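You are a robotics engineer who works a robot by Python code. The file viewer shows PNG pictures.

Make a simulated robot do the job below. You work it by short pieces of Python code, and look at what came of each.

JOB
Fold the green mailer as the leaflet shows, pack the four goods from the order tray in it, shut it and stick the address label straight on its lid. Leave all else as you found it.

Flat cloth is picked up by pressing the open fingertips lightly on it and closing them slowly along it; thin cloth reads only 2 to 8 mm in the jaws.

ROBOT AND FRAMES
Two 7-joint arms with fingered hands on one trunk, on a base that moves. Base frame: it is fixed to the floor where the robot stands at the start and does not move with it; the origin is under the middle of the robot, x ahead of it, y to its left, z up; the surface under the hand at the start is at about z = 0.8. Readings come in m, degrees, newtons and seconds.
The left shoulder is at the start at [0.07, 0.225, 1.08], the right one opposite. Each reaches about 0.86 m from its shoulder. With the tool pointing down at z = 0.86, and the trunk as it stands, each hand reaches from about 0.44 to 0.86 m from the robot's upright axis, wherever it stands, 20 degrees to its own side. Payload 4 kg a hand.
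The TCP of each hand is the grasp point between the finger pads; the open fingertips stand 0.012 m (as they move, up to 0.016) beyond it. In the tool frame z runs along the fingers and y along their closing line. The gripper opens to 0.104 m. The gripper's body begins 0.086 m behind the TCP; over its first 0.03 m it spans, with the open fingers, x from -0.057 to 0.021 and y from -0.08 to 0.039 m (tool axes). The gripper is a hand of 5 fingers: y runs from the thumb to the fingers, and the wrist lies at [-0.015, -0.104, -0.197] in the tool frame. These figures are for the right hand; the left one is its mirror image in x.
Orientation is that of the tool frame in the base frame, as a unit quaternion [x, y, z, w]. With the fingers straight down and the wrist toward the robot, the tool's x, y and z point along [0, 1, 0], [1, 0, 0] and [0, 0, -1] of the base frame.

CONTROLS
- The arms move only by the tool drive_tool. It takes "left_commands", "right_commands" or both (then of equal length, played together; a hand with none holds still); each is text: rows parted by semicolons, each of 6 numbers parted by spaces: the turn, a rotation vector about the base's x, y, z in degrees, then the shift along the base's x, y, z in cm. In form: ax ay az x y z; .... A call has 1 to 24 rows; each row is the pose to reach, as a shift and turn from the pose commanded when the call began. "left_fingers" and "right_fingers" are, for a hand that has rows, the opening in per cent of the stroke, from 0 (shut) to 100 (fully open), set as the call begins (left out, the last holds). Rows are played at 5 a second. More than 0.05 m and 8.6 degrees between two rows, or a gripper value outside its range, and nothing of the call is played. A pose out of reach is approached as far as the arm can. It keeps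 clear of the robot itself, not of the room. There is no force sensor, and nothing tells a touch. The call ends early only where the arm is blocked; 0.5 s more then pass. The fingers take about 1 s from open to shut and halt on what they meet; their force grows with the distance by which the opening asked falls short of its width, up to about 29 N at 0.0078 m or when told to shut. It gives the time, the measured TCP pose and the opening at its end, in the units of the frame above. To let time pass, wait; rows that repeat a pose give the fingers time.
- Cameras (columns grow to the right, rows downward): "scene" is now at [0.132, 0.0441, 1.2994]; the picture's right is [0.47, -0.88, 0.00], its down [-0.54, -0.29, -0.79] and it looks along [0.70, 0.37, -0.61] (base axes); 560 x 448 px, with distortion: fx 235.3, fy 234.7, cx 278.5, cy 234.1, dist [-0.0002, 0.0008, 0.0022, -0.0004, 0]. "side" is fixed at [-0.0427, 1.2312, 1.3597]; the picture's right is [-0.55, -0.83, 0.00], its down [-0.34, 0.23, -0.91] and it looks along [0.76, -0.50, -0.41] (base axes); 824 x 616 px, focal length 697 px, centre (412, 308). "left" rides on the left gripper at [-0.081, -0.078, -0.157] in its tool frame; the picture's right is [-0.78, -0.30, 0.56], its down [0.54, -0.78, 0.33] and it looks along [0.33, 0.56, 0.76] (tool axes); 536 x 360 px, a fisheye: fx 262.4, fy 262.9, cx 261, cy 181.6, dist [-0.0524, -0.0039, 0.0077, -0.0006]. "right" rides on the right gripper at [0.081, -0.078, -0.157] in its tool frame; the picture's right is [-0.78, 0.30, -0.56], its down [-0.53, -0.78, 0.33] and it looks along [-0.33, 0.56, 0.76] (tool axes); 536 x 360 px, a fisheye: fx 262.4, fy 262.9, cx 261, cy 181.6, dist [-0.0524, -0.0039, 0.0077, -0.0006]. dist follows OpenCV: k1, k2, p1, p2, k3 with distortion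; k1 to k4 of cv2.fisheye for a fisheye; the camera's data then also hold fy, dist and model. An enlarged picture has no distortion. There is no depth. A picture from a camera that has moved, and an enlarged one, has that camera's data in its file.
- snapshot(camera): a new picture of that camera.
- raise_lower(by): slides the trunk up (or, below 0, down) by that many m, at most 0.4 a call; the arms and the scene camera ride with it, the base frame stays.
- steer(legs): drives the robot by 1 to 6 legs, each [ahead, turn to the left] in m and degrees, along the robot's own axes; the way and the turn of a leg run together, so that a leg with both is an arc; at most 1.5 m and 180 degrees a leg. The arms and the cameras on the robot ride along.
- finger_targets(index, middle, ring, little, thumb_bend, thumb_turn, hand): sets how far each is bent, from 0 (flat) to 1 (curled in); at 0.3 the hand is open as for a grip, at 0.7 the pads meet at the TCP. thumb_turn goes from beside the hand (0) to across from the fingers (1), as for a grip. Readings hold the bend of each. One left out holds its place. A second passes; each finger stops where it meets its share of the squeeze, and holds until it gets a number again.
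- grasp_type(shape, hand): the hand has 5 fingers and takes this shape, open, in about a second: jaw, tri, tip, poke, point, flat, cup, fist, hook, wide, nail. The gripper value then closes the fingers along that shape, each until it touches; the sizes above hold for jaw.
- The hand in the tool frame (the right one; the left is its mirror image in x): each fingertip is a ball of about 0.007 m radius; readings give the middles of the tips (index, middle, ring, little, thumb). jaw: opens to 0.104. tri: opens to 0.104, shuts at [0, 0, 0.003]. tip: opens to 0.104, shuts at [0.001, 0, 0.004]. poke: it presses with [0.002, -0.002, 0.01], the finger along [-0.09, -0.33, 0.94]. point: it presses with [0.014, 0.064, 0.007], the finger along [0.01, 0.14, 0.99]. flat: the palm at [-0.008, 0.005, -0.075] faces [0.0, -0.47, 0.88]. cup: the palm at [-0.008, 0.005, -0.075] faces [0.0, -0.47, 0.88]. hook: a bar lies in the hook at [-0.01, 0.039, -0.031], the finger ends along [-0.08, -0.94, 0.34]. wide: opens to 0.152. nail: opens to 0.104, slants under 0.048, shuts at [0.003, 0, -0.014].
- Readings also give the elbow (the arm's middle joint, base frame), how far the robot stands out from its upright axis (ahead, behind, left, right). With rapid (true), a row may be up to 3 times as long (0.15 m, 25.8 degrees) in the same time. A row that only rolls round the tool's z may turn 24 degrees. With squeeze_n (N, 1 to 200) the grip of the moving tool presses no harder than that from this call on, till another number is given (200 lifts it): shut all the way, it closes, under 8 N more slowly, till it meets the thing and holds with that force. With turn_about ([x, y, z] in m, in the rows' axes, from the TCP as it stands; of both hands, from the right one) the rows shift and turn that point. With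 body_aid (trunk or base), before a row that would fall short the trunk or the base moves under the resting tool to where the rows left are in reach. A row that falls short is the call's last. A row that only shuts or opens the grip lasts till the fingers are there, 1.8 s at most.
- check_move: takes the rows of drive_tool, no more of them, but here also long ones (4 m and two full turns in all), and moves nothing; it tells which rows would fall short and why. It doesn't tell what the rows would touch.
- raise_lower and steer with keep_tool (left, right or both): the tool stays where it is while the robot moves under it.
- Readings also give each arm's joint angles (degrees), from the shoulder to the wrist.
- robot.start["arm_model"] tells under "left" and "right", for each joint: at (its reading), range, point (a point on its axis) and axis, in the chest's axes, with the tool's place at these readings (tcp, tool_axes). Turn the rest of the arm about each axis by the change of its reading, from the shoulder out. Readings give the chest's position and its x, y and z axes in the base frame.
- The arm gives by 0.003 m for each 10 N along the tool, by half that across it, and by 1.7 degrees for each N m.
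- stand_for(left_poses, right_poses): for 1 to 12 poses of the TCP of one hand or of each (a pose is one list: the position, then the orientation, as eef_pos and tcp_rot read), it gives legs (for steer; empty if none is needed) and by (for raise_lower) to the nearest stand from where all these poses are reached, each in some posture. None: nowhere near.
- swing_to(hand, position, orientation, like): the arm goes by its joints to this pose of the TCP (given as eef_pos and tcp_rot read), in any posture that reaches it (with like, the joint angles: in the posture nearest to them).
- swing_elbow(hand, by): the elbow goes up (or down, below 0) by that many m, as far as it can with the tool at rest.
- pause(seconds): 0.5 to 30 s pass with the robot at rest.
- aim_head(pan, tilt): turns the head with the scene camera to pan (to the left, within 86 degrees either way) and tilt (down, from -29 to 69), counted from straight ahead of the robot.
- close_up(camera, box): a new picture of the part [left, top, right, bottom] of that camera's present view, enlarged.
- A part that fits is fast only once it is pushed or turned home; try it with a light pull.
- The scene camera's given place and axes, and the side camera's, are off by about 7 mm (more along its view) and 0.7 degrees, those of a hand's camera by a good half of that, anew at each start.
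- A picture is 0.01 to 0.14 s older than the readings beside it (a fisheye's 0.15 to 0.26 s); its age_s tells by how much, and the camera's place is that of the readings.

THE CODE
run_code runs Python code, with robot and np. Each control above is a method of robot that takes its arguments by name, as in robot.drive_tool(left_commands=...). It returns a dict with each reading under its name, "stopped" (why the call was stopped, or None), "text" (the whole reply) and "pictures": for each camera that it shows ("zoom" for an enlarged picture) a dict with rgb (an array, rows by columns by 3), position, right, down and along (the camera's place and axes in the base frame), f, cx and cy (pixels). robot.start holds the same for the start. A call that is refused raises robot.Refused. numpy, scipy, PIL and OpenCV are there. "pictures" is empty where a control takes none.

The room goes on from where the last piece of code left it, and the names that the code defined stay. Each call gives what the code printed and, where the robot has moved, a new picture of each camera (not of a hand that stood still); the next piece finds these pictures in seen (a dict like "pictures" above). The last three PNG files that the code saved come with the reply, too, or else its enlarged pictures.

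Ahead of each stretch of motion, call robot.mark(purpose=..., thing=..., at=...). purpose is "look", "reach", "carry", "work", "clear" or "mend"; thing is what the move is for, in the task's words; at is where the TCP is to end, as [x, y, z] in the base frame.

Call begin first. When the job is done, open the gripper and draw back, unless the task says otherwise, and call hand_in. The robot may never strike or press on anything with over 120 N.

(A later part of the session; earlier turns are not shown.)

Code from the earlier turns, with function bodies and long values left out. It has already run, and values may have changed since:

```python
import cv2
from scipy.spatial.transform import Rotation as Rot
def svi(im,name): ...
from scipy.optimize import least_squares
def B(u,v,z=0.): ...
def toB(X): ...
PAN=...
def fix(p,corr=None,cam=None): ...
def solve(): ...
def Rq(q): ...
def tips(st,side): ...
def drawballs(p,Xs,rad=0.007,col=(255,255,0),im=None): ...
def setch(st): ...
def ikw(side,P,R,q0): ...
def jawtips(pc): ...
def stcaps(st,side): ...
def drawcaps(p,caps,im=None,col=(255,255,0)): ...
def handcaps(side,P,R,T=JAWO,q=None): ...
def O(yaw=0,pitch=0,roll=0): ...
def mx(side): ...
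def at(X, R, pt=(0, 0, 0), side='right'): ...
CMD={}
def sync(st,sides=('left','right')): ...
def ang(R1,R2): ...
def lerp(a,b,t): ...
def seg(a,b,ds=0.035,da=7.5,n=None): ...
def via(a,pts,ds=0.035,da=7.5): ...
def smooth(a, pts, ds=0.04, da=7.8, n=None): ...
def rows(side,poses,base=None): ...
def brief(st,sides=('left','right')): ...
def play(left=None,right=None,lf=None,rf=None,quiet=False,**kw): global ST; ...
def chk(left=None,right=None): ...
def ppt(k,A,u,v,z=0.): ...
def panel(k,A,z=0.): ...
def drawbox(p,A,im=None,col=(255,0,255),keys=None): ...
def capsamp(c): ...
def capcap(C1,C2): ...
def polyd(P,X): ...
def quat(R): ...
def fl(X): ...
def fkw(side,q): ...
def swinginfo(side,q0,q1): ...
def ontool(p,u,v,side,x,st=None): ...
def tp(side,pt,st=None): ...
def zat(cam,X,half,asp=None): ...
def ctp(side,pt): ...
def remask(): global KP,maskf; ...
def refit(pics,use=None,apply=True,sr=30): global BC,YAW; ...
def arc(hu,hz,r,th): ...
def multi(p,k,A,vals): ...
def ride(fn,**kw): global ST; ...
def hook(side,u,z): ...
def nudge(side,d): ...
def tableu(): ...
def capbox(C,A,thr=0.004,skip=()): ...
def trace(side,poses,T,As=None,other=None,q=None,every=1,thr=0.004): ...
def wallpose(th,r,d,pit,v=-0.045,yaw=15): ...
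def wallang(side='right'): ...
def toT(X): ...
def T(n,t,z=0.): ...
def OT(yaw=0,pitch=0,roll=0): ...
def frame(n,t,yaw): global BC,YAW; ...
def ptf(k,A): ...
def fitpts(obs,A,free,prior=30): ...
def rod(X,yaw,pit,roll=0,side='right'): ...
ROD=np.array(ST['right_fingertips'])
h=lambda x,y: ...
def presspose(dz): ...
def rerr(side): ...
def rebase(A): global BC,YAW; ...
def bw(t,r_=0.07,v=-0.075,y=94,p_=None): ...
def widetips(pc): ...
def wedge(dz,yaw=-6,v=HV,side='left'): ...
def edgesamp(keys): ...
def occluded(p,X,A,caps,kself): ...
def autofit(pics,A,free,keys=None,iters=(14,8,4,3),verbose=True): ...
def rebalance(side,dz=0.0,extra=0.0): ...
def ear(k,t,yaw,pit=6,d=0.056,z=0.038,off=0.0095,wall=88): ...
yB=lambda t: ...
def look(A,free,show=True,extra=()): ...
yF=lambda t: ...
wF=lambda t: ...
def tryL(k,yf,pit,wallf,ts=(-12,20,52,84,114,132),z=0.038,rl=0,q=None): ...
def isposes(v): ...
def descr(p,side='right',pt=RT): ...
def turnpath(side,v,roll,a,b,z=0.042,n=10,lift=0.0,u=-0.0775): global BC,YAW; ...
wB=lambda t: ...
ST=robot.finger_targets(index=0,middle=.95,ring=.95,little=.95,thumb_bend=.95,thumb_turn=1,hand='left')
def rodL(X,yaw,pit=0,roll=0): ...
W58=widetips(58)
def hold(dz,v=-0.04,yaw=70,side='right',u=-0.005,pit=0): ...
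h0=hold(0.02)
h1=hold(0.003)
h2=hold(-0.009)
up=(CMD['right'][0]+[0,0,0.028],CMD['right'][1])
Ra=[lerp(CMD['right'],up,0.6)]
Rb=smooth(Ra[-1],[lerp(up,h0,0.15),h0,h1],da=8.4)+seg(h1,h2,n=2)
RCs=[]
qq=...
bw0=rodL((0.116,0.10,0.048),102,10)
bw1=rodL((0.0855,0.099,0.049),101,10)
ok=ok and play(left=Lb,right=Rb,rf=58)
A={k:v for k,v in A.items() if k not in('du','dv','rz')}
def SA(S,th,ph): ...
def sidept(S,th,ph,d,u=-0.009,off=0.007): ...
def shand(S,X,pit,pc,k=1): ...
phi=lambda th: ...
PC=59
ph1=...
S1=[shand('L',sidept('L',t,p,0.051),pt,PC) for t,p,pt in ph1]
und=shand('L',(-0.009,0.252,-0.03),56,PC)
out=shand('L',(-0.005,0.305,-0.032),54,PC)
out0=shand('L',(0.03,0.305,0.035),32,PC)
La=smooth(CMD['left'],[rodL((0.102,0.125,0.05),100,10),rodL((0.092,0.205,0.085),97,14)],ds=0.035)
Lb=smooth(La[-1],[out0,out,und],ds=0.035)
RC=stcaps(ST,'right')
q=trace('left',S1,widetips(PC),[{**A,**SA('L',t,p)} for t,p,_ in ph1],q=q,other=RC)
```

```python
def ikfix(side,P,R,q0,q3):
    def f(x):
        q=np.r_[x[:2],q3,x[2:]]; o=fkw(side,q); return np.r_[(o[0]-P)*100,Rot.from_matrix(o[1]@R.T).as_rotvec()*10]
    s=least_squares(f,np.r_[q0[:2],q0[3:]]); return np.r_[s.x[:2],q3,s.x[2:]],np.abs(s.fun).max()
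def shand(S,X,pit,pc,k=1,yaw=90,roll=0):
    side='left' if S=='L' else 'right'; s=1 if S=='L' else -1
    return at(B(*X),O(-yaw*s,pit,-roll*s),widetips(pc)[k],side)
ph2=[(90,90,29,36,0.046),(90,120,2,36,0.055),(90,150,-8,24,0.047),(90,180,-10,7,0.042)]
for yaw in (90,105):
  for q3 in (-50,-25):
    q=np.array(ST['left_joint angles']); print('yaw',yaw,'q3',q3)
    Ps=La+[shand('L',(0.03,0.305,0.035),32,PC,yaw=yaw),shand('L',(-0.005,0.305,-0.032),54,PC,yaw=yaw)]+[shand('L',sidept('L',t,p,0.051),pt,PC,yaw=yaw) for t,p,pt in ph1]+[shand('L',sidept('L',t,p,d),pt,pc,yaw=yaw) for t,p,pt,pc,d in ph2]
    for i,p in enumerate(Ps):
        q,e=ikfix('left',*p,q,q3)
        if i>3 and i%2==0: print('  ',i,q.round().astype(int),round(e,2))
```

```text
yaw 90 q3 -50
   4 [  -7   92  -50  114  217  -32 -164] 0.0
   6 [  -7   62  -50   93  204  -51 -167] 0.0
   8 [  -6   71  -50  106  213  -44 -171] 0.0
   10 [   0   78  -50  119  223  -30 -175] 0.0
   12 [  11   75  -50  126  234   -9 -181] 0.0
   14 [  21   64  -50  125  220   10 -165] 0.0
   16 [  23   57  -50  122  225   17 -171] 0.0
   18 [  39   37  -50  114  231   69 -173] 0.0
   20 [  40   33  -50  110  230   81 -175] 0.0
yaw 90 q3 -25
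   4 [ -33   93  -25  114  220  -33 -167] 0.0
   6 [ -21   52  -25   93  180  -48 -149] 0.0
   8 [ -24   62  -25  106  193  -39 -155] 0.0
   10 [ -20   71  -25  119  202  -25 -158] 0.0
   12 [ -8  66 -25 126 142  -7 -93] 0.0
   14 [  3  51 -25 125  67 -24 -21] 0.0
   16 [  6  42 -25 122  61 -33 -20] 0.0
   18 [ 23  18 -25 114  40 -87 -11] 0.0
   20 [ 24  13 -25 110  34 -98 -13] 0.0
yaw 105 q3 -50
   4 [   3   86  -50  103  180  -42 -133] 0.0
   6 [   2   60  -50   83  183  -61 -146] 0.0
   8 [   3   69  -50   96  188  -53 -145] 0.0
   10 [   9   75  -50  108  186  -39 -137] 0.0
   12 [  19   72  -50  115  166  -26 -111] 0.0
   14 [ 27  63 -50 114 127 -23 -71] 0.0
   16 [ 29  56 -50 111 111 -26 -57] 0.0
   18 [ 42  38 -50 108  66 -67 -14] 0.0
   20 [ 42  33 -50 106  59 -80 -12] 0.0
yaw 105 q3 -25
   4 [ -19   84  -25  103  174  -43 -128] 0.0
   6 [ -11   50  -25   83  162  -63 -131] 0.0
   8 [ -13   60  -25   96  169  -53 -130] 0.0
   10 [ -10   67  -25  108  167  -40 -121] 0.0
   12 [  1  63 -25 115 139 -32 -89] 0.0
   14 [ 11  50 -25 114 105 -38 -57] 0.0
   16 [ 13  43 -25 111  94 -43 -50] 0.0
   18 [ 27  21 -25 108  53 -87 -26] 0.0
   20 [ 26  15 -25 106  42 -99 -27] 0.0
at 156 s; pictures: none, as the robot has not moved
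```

```python
ph1=[(0,0,52,114),(7,6,52,114),(18,15,51,114),(30,18,49,113),(42,20,47,112),(54,23,44,110),(66,26,41,108),(78,29,38,106),(88,33,36,104),(90,48,35,102),(90,62,34,100)]
UM=-0.022
S1=[shand('L',sidept('L',t,p,0.051,UM),pt,PC,yaw=y) for t,p,pt,y in ph1]
und=shand('L',(UM,0.252,-0.032),52,PC,yaw=114); out=shand('L',(-0.005,0.305,-0.036),50,PC,yaw=113); out0=shand('L',(0.035,0.295,0.035),30,PC,yaw=108)
La=smooth(CMD['left'],[rodL((0.102,0.125,0.05),102,10),rodL((0.092,0.205,0.085),103,14)],ds=0.035)
Lb=smooth(La[-1],[out0,out,und],ds=0.032)
q=trace('left',La,ROD,A,other=RC); q=trace('left',Lb,widetips(PC),A,q=q,other=RC)
q=trace('left',S1,widetips(PC),[{**A,**SA('L',t,p)} for t,p,_,_ in ph1],q=q,other=RC,thr=0.008)
r=robot.check_move(left_commands=rows('left',La+Lb+S1)); print(r['text'][:300], len(La+Lb+S1), r.keys())
for p in Lb:
    C=handcaps('left',*p,widetips(PC),q); X=np.vstack([capsamp(c) for c in C]); Xt=toT(X); m=X[:,2]<0.86; print(Xt[m][:,0].max().round(3) if m.any() else None,end=' ')
```

```text
0 [ 36  58 -49  91 101 -48 -54]  (0.116, 'f0b', 'f2a') {}
1 [ 33  62 -47  93 106 -49 -59]  (0.141, 'f0b', 'f1a') {}
2 [ 29  67 -44  95 112 -48 -63]  (0.166, 'f0b', 'f1a') {}
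3 [ 24  72 -41  97 119 -47 -69]  (0.191, 'f0b', 'f1a') {}
0 [ 15  75 -37  99 130 -44 -80]  (0.234, 'f1b', 'f1a') {}
1 [  4  78 -33 101 143 -42 -94]  (0.244, 'f2b', 'f1a') {}
2 [  -6   78  -28  100  154  -44 -108]  (0.254, 'f2b', 'f0a') {}
3 [ -12   73  -25   96  159  -50 -118]  (0.262, 'f2b', 'f0a') {}
4 [ -12   66  -26   89  159  -58 -124]  (0.269, 'f2b', 'f0a') {}
5 [  -9   59  -28   81  158  -67 -128]  (0.269, 'f2b', 'f0b') {}
6 [  -5   53  -30   76  157  -70 -129]  (0.251, 'f2b', 'f0b') {}
7 [  -3   50  -32   77  155  -68 -128]  (0.225, 'f2b', 'f0b') {'inL': ('f2b', -3.8)}
0 [  -4   53  -30   82  157  -66 -126]  (0.221, 'f2b', 'f0b') {'inL': ('f0b', -8.0)}
1 [  -6   56  -29   87  158  -64 -125]  (0.217, 'f2b', 'f0a') {'inL': ('f1b', -8.0)}
2 [  -7   60  -27   94  159  -59 -122]  (0.206, 'f2b', 'f0a') {'inL': ('f2b', -8.0)}
3 [  -7   64  -26  101  160  -52 -118]  (0.194, 'f2b', 'f0a') {'inL': ('f3b', -7.3)}
4 [  -4   66  -27  107  158  -46 -113]  (0.179, 'f2b', 'f0a') {'inL': ('f2b', -6.4)}
5 [   1   68  -31  112  154  -37 -105]  (0.162, 'f2b', 'f0a') {'inL': ('f2b', -5.5)}
6 [ 11  69 -38 116 147 -30 -94]  (0.142, 'f2b', 'f0a') {'inL': ('f2b', -4.3)}
7 [ 23  67 -49 118 135 -23 -79]  (0.12, 'f2b', 'f0a') {'inL': ('f2b', -2.8)}
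8 [ 35  65 -60 118 123 -17 -65]  (0.098, 'f2b', 'f0a') {'inL': ('f2b', -1.2)}
9 [ 43  64 -69 117 113 -12 -54]  (0.08, 'f2b', 'f0a') {'inL': ('f1b', -1.0)}
10 [ 55  63 -86 117 105  -4 -42]  (0.068, 'f2b', 'f0a') {'inL': ('f1b', -1.0)}
every row is in reach
left fingertips at the last pose, as now bent (base frame): [[0.46, 0.52, 0.965], [0.415, 0.615, 0.923], [0.424, 0.627, 0.926], [0.43, 0.635, 0.93], [0.43, 0.564, 0.929]] 23 dict_keys(['stopped', 'text', 'every row is in reach', 'left fingertips at the last pose, as now bent (base frame)', 'pictures'])
Traceback (most recent call last):
  File "code109", line 11, in <module>
    C=handcaps('left',*p,widetips(PC),q); X=np.vstack([capsamp(c) for c in C]); Xt=toT(X); m=X[:,2]<0.86; print(Xt[m][:,0].max().round(3) if m.any() else None,end=' ')
                                                                                   ~~~^^^
  File "code45", line 2, in toT
    def toT(X): d=np.array(X)-TE; return np.array([d@TN_,d@np.array([-TN_[1],TN_[0],0]),d[2]-0.003])
                                         ~~~~~~~~^^^^^^^^^^^^^^^^^^^^^^^^^^^^^^^^^^^^^^^^^^^^^^^^^^^
ValueError: setting an array element with a sequence. The requested array has an inhomogeneous shape after 1 dimensions. The detected shape was (3,) + inhomogeneous part.
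at 156 s; pictures: scene, side
```

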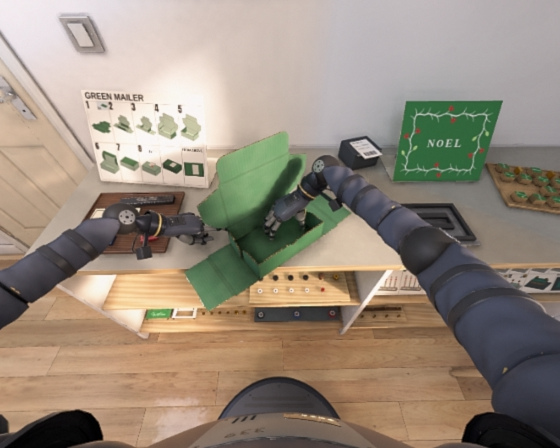

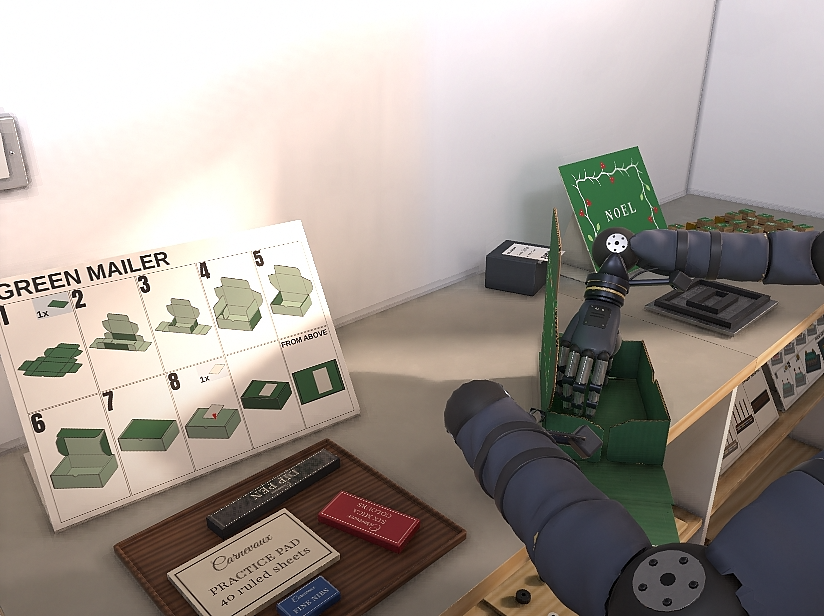

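```python
und=shand('L',(UM,0.252,-0.041),52,PC,yaw=114); out=shand('L',(-0.005,0.308,-0.044),50,PC,yaw=113); out0=shand('L',(0.03,0.305,0.035),30,PC,yaw=108)
Lb=smooth(La[-1],[out0,out,und],ds=0.032)
q=trace('left',La,ROD,A,other=RC,every=9); q=trace('left',Lb,widetips(PC),A,q=q,other=RC,thr=0.025)
r=robot.check_move(left_commands=rows('left',La+Lb+S1[:9]))
if 'every row' in r['text']:
    robot.mark(purpose='reach',thing='left side panel of the mailer',at=list(map(float,und[0])))
    ok=play(left=La,quiet=True) and play(left=Lb,lf=PC)
    print(ST['left_shape'],toB(tips(ST,'left')))
    pl=zat('left',B(0.0,0.2,0.0),150); pr=zat('right',B(0.0,0.09,0.04),150)
    A=look(A,['du','dv','rz','front','back','lid','earBL','earFL'],extra=[pl,pr]); svi(np.hstack([drawbox(pl,A),drawbox(pr,A)]),'c.png')
```

```text
0 [ 36  58 -49  91 101 -48 -54]  (0.116, 'f0b', 'f2a') {}
3 [ 24  72 -41  97 119 -47 -69]  (0.191, 'f0b', 'f1a') {}
0 [ 14  76 -37 100 131 -44 -81]  (0.236, 'f1b', 'f1a') {}
1 [  3  79 -33 101 144 -42 -96]  (0.248, 'f2b', 'f1a') {}
2 [  -7   79  -28  101  157  -44 -111]  (0.26, 'f2b', 'f0a') {}
3 [ -14   75  -25   97  161  -50 -120]  (0.269, 'f2b', 'f0a') {}
4 [ -12   67  -26   89  160  -59 -126]  (0.275, 'f2b', 'f0a') {'inL': ('f2b', 23.8)}
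5 [  -8   58  -29   79  159  -67 -129]  (0.273, 'f2b', 'f0b') {}
6 [  -4   52  -31   74  157  -71 -130]  (0.255, 'f2b', 'f0b') {'inL': ('f3b', 22.0)}
7 [  -2   50  -33   75  156  -69 -129]  (0.226, 'f2b', 'f0b') {'inL': ('f2a', 0.9)}
left B [-0.0166  0.2908 -0.0788] err mm [ 0.4  0.6 -0.9] ang 0.3 w 0.0895 q [  -7   42  -17   75  142  -74 -121] bend [0.35, 0.35, 0.35, 0.35, 0.36, 0.98]
wide [[-0.0367  0.2614 -0.0401]
 [-0.0205  0.2543 -0.0403]
 [-0.0056  0.2504 -0.0375]
 [ 0.0151  0.2562 -0.0268]
 [-0.0041  0.3185 -0.1222]]
n [107, 99, 5, 53] med 0.65 {'front': 90.7, 'back': 90.8, 'earBR': 86.2, 'earFR': 87.3, 'earBL': 86.9, 'earFL': 89.8, 'lid': -1.0, 'du': -0.6, 'dv': 0.9, 'rz': -0.7}
at 159 s; pictures: scene, left, side, a.png, b.png, c.png
```

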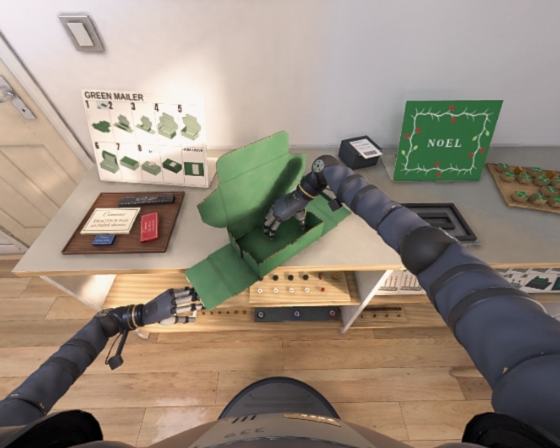

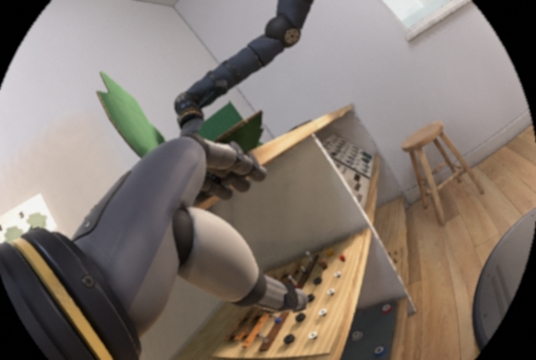

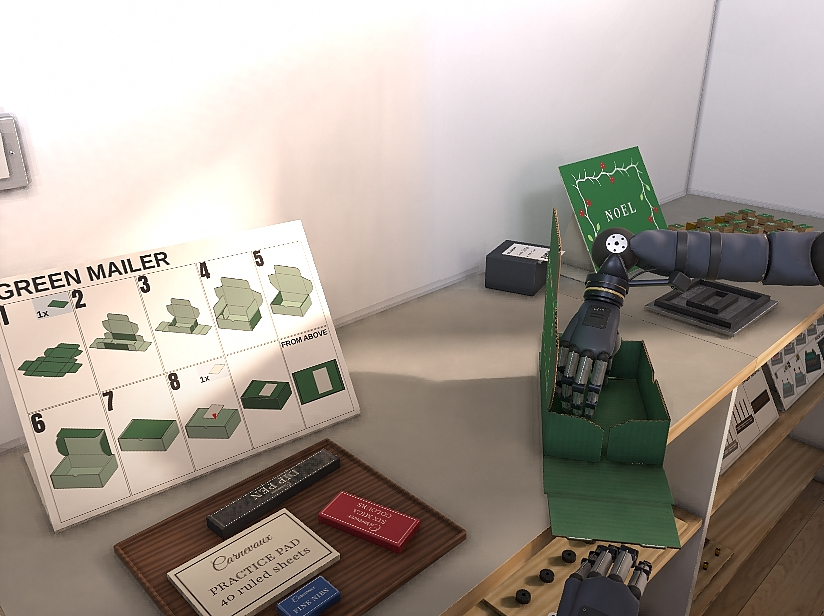

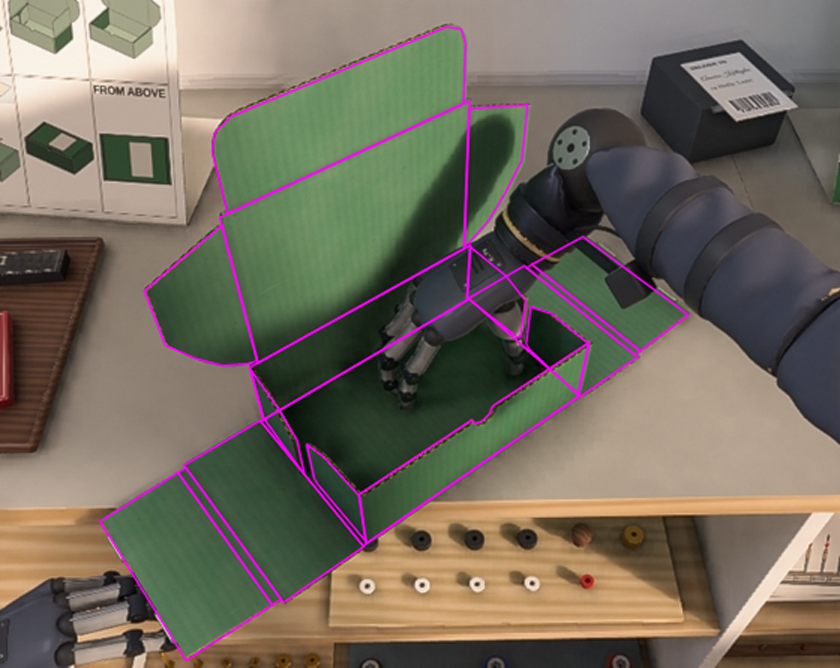

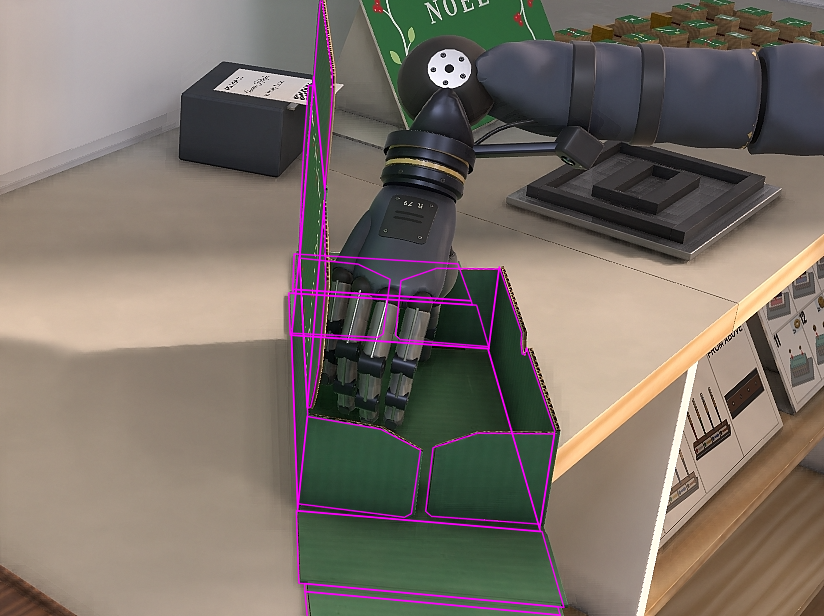

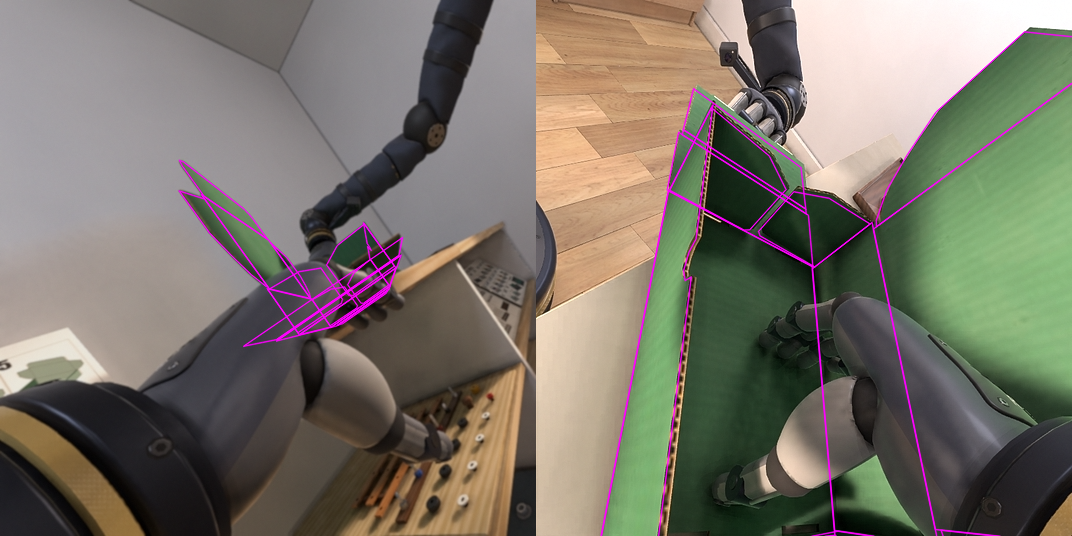

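```python
rebase(A); A={k:v for k,v in A.items() if k not in('du','dv','rz')}
S1=[shand('L',sidept('L',t,p,0.052,UM),pt,PC,yaw=y) for t,p,pt,y in ph1]
robot.mark(purpose='work',thing='left side wall of the mailer',at=list(map(float,S1[8][0])))
play(left=S1[:9]); print(rerr('left'),rerr('right'),toB(tips(ST,'left')))
pl=zat('left',B(0.0,0.12,0.08),150); pr=zat('right',B(0.0,0.09,0.08),150)
A=look({**A,**SA('L',88,33)},['du','dv','rz','front','back','lid','outL','stripL','inL'],extra=[pl,pr]); svi(np.hstack([drawbox(pl,A),drawbox(pr,A)]),'c.png')
```

```text
centre n,t [0.0938 0.0014] yaw 37.5
left B [-0.0223  0.148   0.1035] err mm [-0.8  1.2  0.7] ang 0.5 w 0.0892 q [ 17  58 -36 117 107 -30 -55] bend [0.35, 0.36, 0.36, 0.35, 0.36, 0.98]
[-0.46 -0.06 -0.26] [ 0.15 -0.32  0.3 ] [[-0.0393  0.1067  0.1313]
 [-0.022   0.1025  0.1312]
 [-0.0063  0.099   0.1346]
 [ 0.0116  0.1065  0.1487]
 [-0.012   0.1878  0.0699]]
n [74, 69, 13, 40] med 0.41 {'front': 92.0, 'back': 87.6, 'earBR': 86.2, 'earFR': 87.3, 'earBL': 86.9, 'earFL': 89.8, 'lid': -0.5, 'outL': 93.4, 'stripL': 13.4, 'inL': 3.7, 'du': -0.6, 'dv': -0.5, 'rz': 0.1}
at 161 s; pictures: scene, left, side, a.png, b.png, c.png
```

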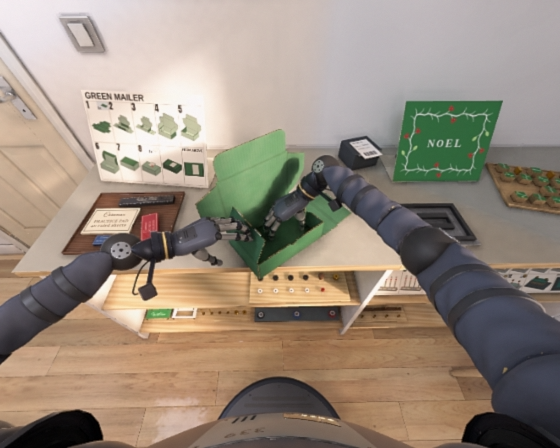

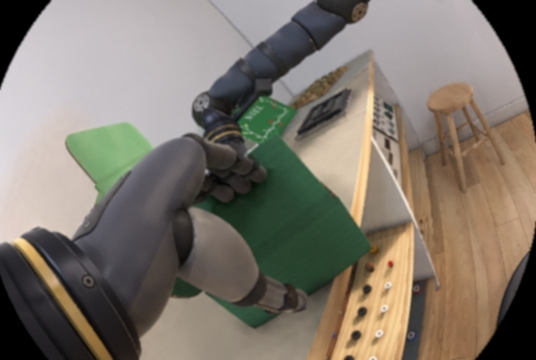

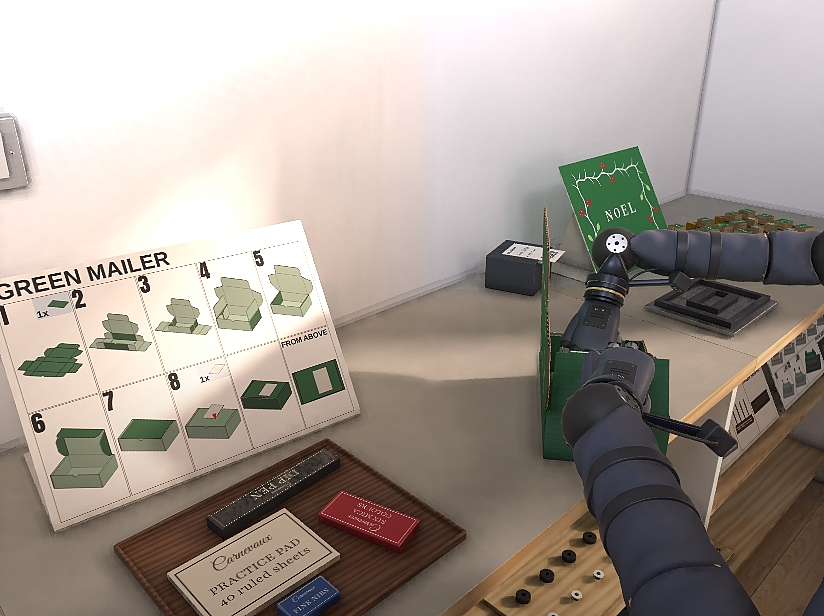

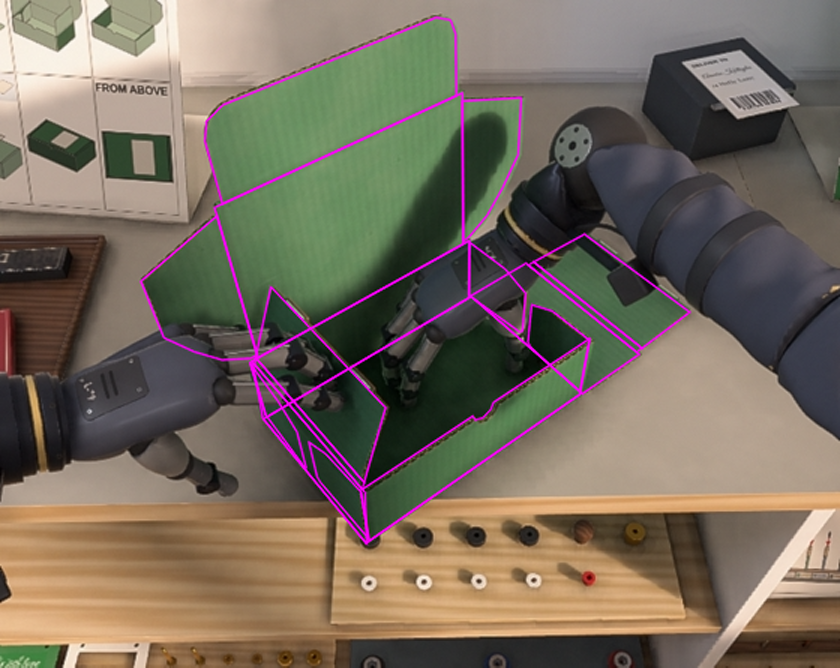

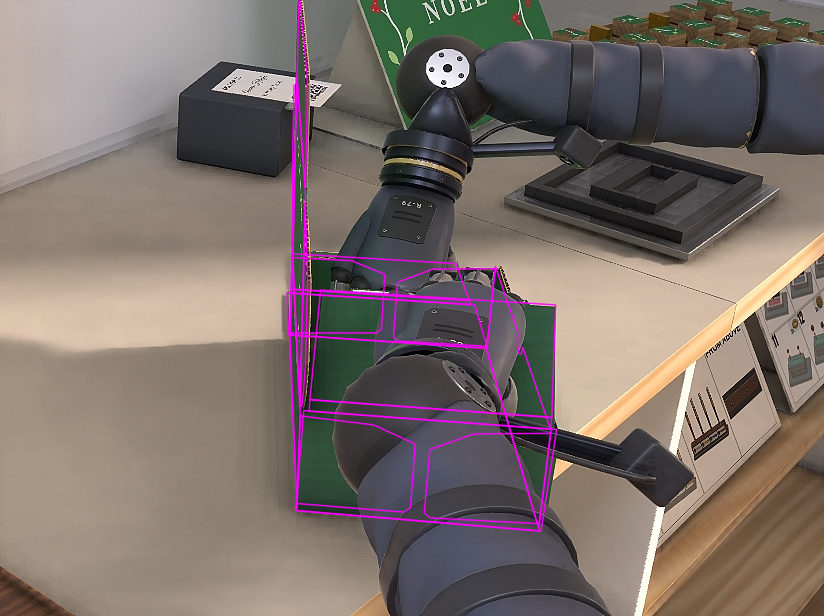

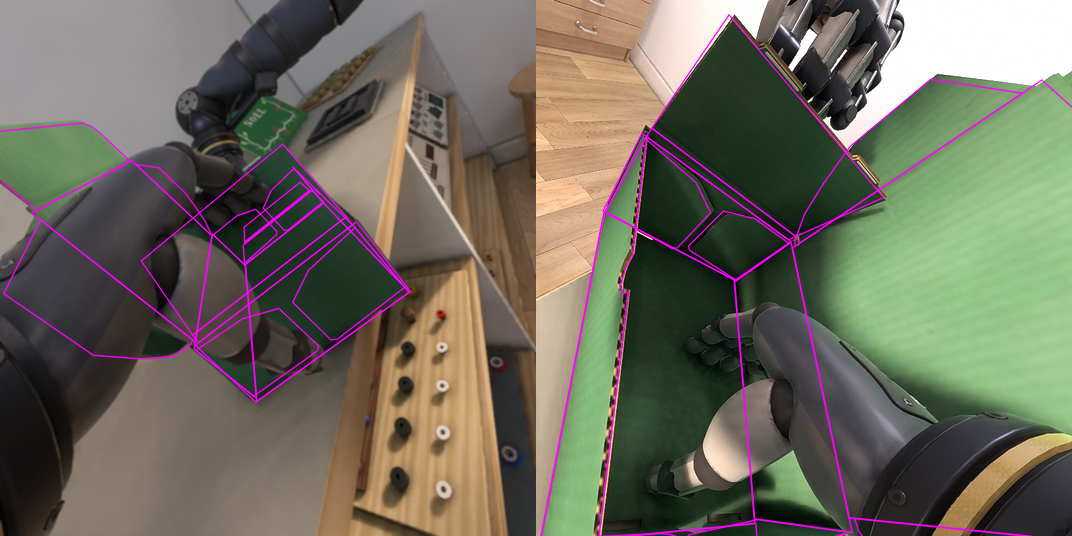

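```python
A={k:v for k,v in A.items() if k not in('du','dv','rz')}; A.update(front=90,back=87.6,lid=0)
from scipy.optimize import brentq
def htips(P,pc,side): return toB(P[0]+(widetips(pc)*mx(side))@P[1].T)
def rollpose(S,ph,pc,yaw,mar,pit=None,d=None,th=90,u=None):
    side='left' if S=='L' else 'right'; u=UM if u is None else u
    f=lambda pit,d: abs(htips(shand(S,sidept(S,th,ph,d,u),pit,pc,yaw=yaw),pc,side)[4,1])-(0.127+mar)
    if pit is None: pit=brentq(lambda x:f(x,d),0,70)
    else: d=brentq(lambda x:f(pit,x),0.0,0.12)
    P=shand(S,sidept(S,th,ph,d,u),pit,pc,yaw=yaw); X=htips(P,pc,side)
    print(ph,pc,'pit %.0f d %.3f'%(pit,d),X[1].round(3),X[4].round(3)); return P
S2=[shand('L',sidept('L',90,p,d,UM),pt,PC,yaw=y) for p,pt,y,d in((36,35,102,0.054),(50,35,101,0.052),(63,34,100,0.051))]
S3=[rollpose('L',76,36,98,0.004,pit=32),rollpose('L',88,36,96,0.003,pit=26),rollpose('L',99,36,94,0.002,pit=19),rollpose('L',109,36,92,0.002,pit=12),rollpose('L',118,36,90,0.002,pit=5)]
S4=[rollpose('L',132,27,90,0.003,pit=-2),rollpose('L',140,27,90,0.002,pit=-8)]
S5=[rollpose('L',155,17,90,0.003,pit=-12)]
As=[{**A,**SA('L',90,p)} for p in(36,50,63,76,88,99,109,118,132,140,155)]
q=trace('left',S2,widetips(PC),As[:3],other=RC); q=trace('left',S3,widetips(36),As[3:8],other=RC,q=q); q=trace('left',S4,widetips(27),As[8:10],other=RC,q=q); q=trace('left',S5,widetips(17),As[10:],other=RC,q=q)
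print(robot.check_move(left_commands=rows('left',S2+S3+S4+S5))['text'][:200])
```

```text
76 36 pit 32 d 0.047 [-0.022  0.07   0.098] [-0.024  0.131  0.062]
88 36 pit 26 d 0.048 [-0.022  0.066  0.088] [-0.026  0.13   0.059]
99 36 pit 19 d 0.050 [-0.022  0.062  0.078] [-0.028  0.129  0.056]
109 36 pit 12 d 0.053 [-0.022  0.06   0.068] [-0.03   0.129  0.055]
118 36 pit 5 d 0.055 [-0.022  0.059  0.058] [-0.033  0.129  0.053]
132 27 pit -2 d 0.043 [-0.022  0.074  0.053] [-0.033  0.13   0.056]
140 27 pit -8 d 0.049 [-0.022  0.074  0.043] [-0.033  0.129  0.052]
155 17 pit -12 d 0.031 [-0.022  0.09   0.049] [-0.033  0.13   0.059]
0 [ 19  58 -39 118  99 -27 -45]  (0.093, 'f2b', 'f0a') {'inL': ('f1b', -1.0)}
1 [ 20  56 -41 117  95 -26 -43]  (0.079, 'f2b', 'f0a') {'inL': ('f1b', -1.0)}
2 [ 21  54 -42 117  89 -26 -38]  (0.067, 'f2b', 'f0a') {'inL': ('f1b', -1.0)}
0 [ 22  50 -42 117  75 -29 -24]  (0.059, 'f2b', 'f0a') {'outL': ('thb', 2.0), 'inL': ('f1b', -1.0)}
1 [ 24  47 -41 119  63 -38 -13]  (0.05, 'f2b', 'f0a') {'earFL': ('thb', 3.8), 'outL': ('thb', 1.0), 'inL': ('f1b', -1.0)}
2 [ 27  44 -43 119  55 -48  -5]  (0.041, 'f2b', 'f0a') {'earFL': ('thb', 2.8), 'outL': ('thb', -0.0), 'inL': ('f1b', -1.0)}
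3 [ 31  40 -45 118  51 -58   1]  (0.035, 'f2b', 'f0a') {'earFL': ('thb', 2.8), 'outL': ('thb', -0.0), 'inL': ('f1b', -1.0)}
4 [ 35  37 -47 117  49 -67   6]  (0.031, 'f2b', 'f0a') {'earFL': ('thb', 2.8), 'outL': ('thb', -0.0), 'stripL': ('thb', 2.6), 'inL': ('f1b', -1.0)}
0 [ 39  35 -49 115  50 -75   7]  (0.041, 'f2b', 'f0a') {'earFL': ('thb', 3.8), 'outL': ('thb', 1.0), 'stripL': ('thb', 2.9), 'inL': ('f1b', -1.0)}
1 [ 42  32 -52 111  51 -81   8]  (0.032, 'f2a', 'f0a') {'earFL': ('thb', 1.9), 'outL': ('thb', -1.4), 'stripL': ('thb', -0.3), 'inL': ('f1b', -1.0)}
0 [ 44  31 -52 111  52 -85   9]  (0.041, 'f2a', 'f0a') {'earFL': ('thb', 3.4), 'outL': ('thb', 0.1), 'stripL': ('thb', 1.3), 'inL': ('f1b', -1.0)}
every row is in reach
left fingertips at the last pose, as now bent (base frame): [[0.467, 0.527, 0.849], [0.479, 0.54, 0.849], [0.492, 0.551, 0.853], [0.504, 0.56, 0.869], [0.396, 0.601, 0.872]]
at 161 s; pictures: scene, side
```

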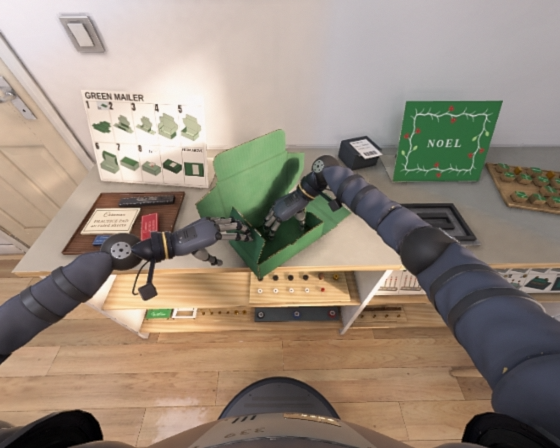

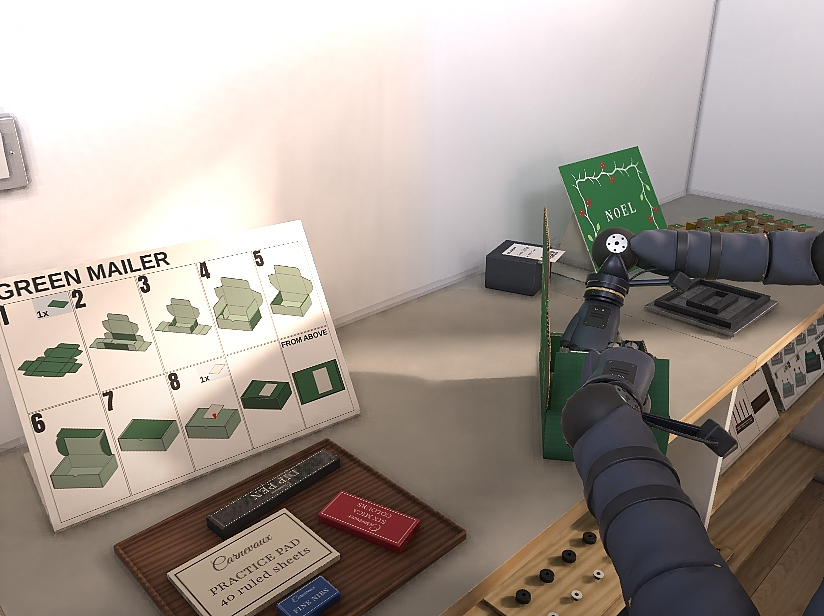

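```python
robot.mark(purpose='work',thing='left inner panel of the mailer',at=list(map(float,S3[-1][0])))
ok=play(left=S2,quiet=True) and play(left=S3,lf=36)
print(rerr('left'),rerr('right'),toB(tips(ST,'left')),toB(np.array(ST['right_eef_pos'])))
pl=zat('left',B(-0.02,0.10,0.05),110); pr=zat('right',B(0.0,0.09,0.05),110)
A=look({**A,**SA('L',89,118)},['du','dv','rz','front','back','lid','outL','stripL','inL'],extra=[pl,pr]); svi(np.hstack([drawbox(pl,A),drawbox(pr,A)]),'c.png')
```

```text
left B [-0.0325  0.0938  0.0649] err mm [ 0.3 -0.6  1.3] ang 0.4 w 0.0635 q [ 38  39 -51 117  50 -64   9] bend [0.45, 0.49, 0.49, 0.49, 0.45, 1.0]
[-0.3   0.21 -0.02] [ 0.09 -0.42  0.19] [[-0.04    0.0544  0.0644]
 [-0.0214  0.0583  0.0643]
 [-0.0062  0.059   0.0684]
 [ 0.0106  0.0584  0.0806]
 [-0.0321  0.1324  0.0572]] [-0.004  -0.0413  0.0119]
n [66, 60, 15, 23] med 0.57 {'front': 91.7, 'back': 87.7, 'earBR': 86.2, 'earFR': 87.3, 'earBL': 86.9, 'earFL': 89.8, 'lid': -0.6, 'outL': 97.1, 'stripL': 59.4, 'inL': 39.9, 'du': -0.5, 'dv': -9.8, 'rz': 2.1}
at 164 s; pictures: scene, left, side, a.png, b.png, c.png
```

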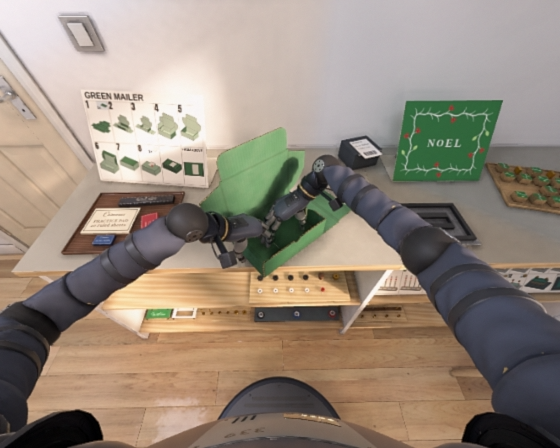

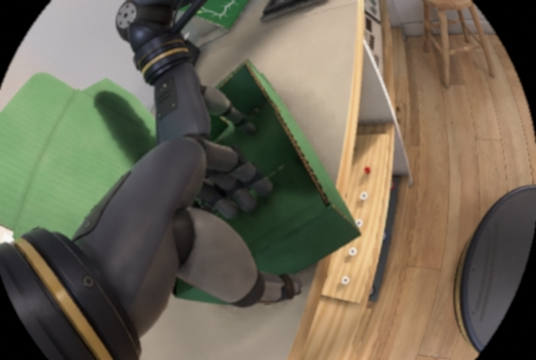

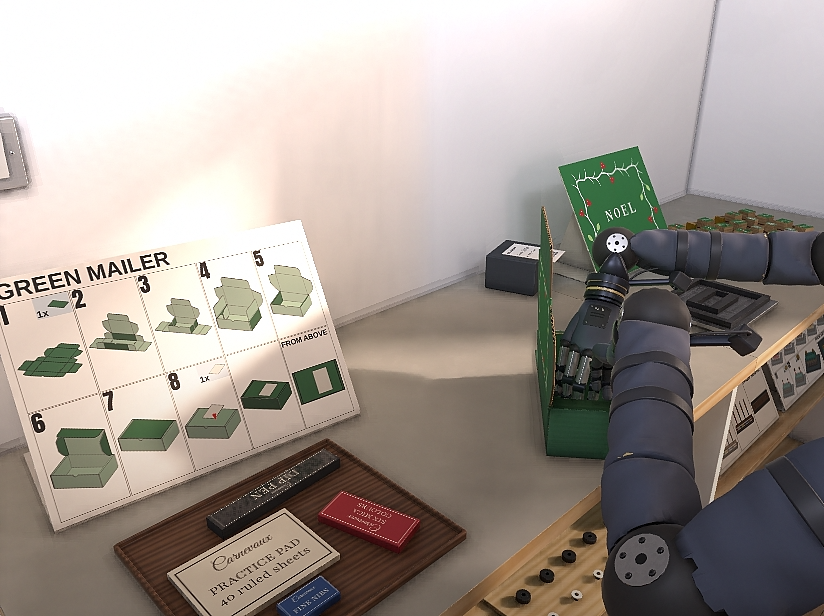

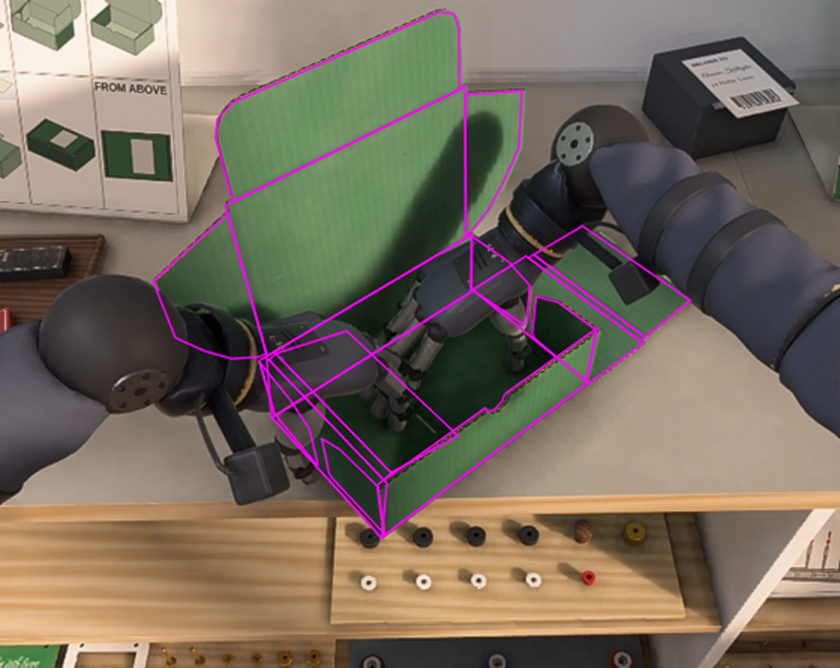

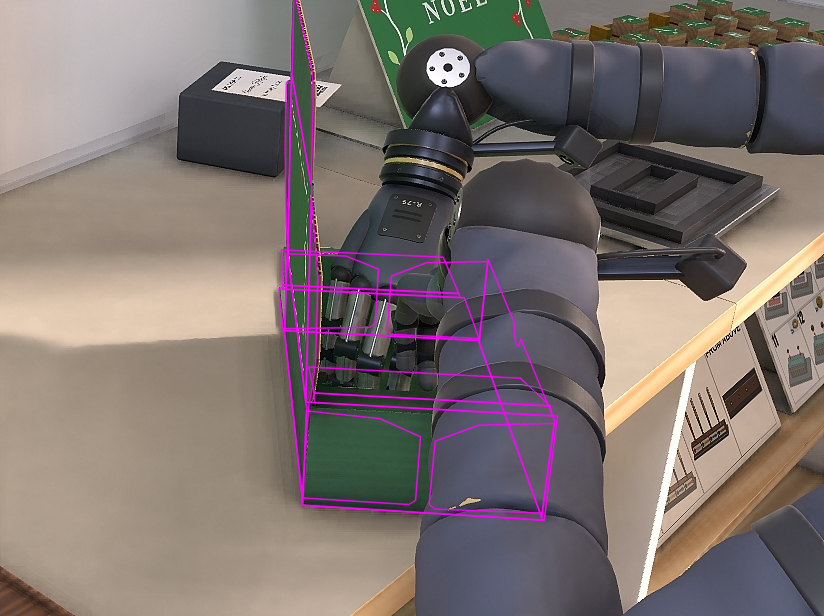

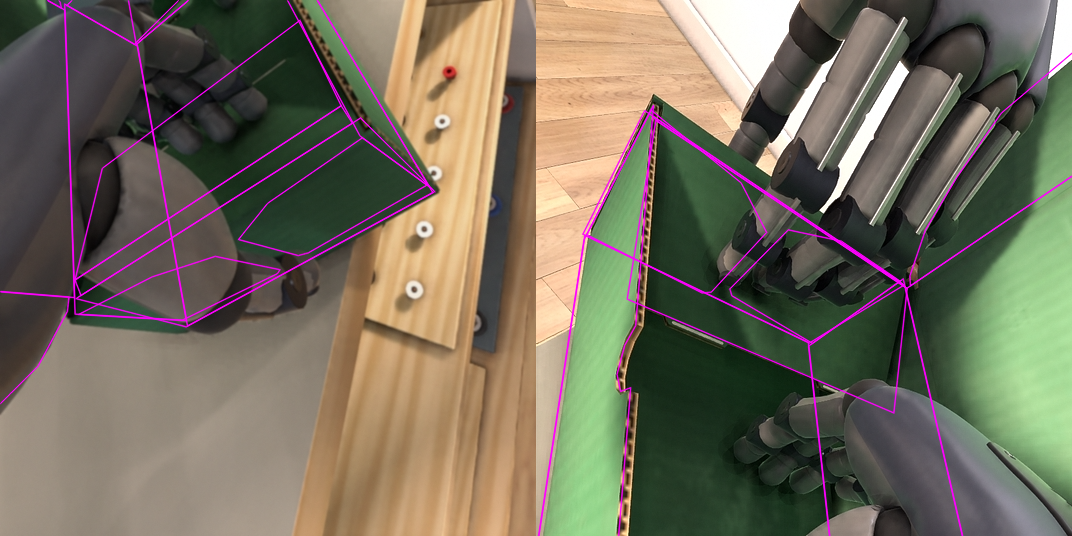

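```python
ps=zat('scene',B(-0.02,0.07,0.04),42); pd=zat('side',B(0.0,0.11,0.04),70); pr=zat('right',B(0.0,0.09,0.05),90); pl=zat('left',B(-0.05,0.10,0.05),90)
svi(cv2.resize(ps['rgb'],None,fx=2,fy=2,interpolation=cv2.INTER_CUBIC),'a.png'); svi(pd['rgb'],'b.png')
g=lambda im:(255*(im/255.)**0.6).astype(np.uint8)
svi(np.hstack([g(pl['rgb']),g(pr['rgb'])]),'c.png')
print(ST['right_bend'],toB(tips(ST,'right')),ST['chest position'])
```

```text
[0.37, 0.38, 0.36, 0.37, 0.38, 0.98] [[ 0.0076  0.0091  0.0092]
 [ 0.0225  0.0018  0.0087]
 [ 0.039  -0.0015  0.0132]
 [ 0.0539 -0.0068  0.0292]
 [-0.0207 -0.0893  0.0077]] [-0.0144, 0.4177, 1.1798]
at 164 s; pictures: a.png, b.png, c.png
```

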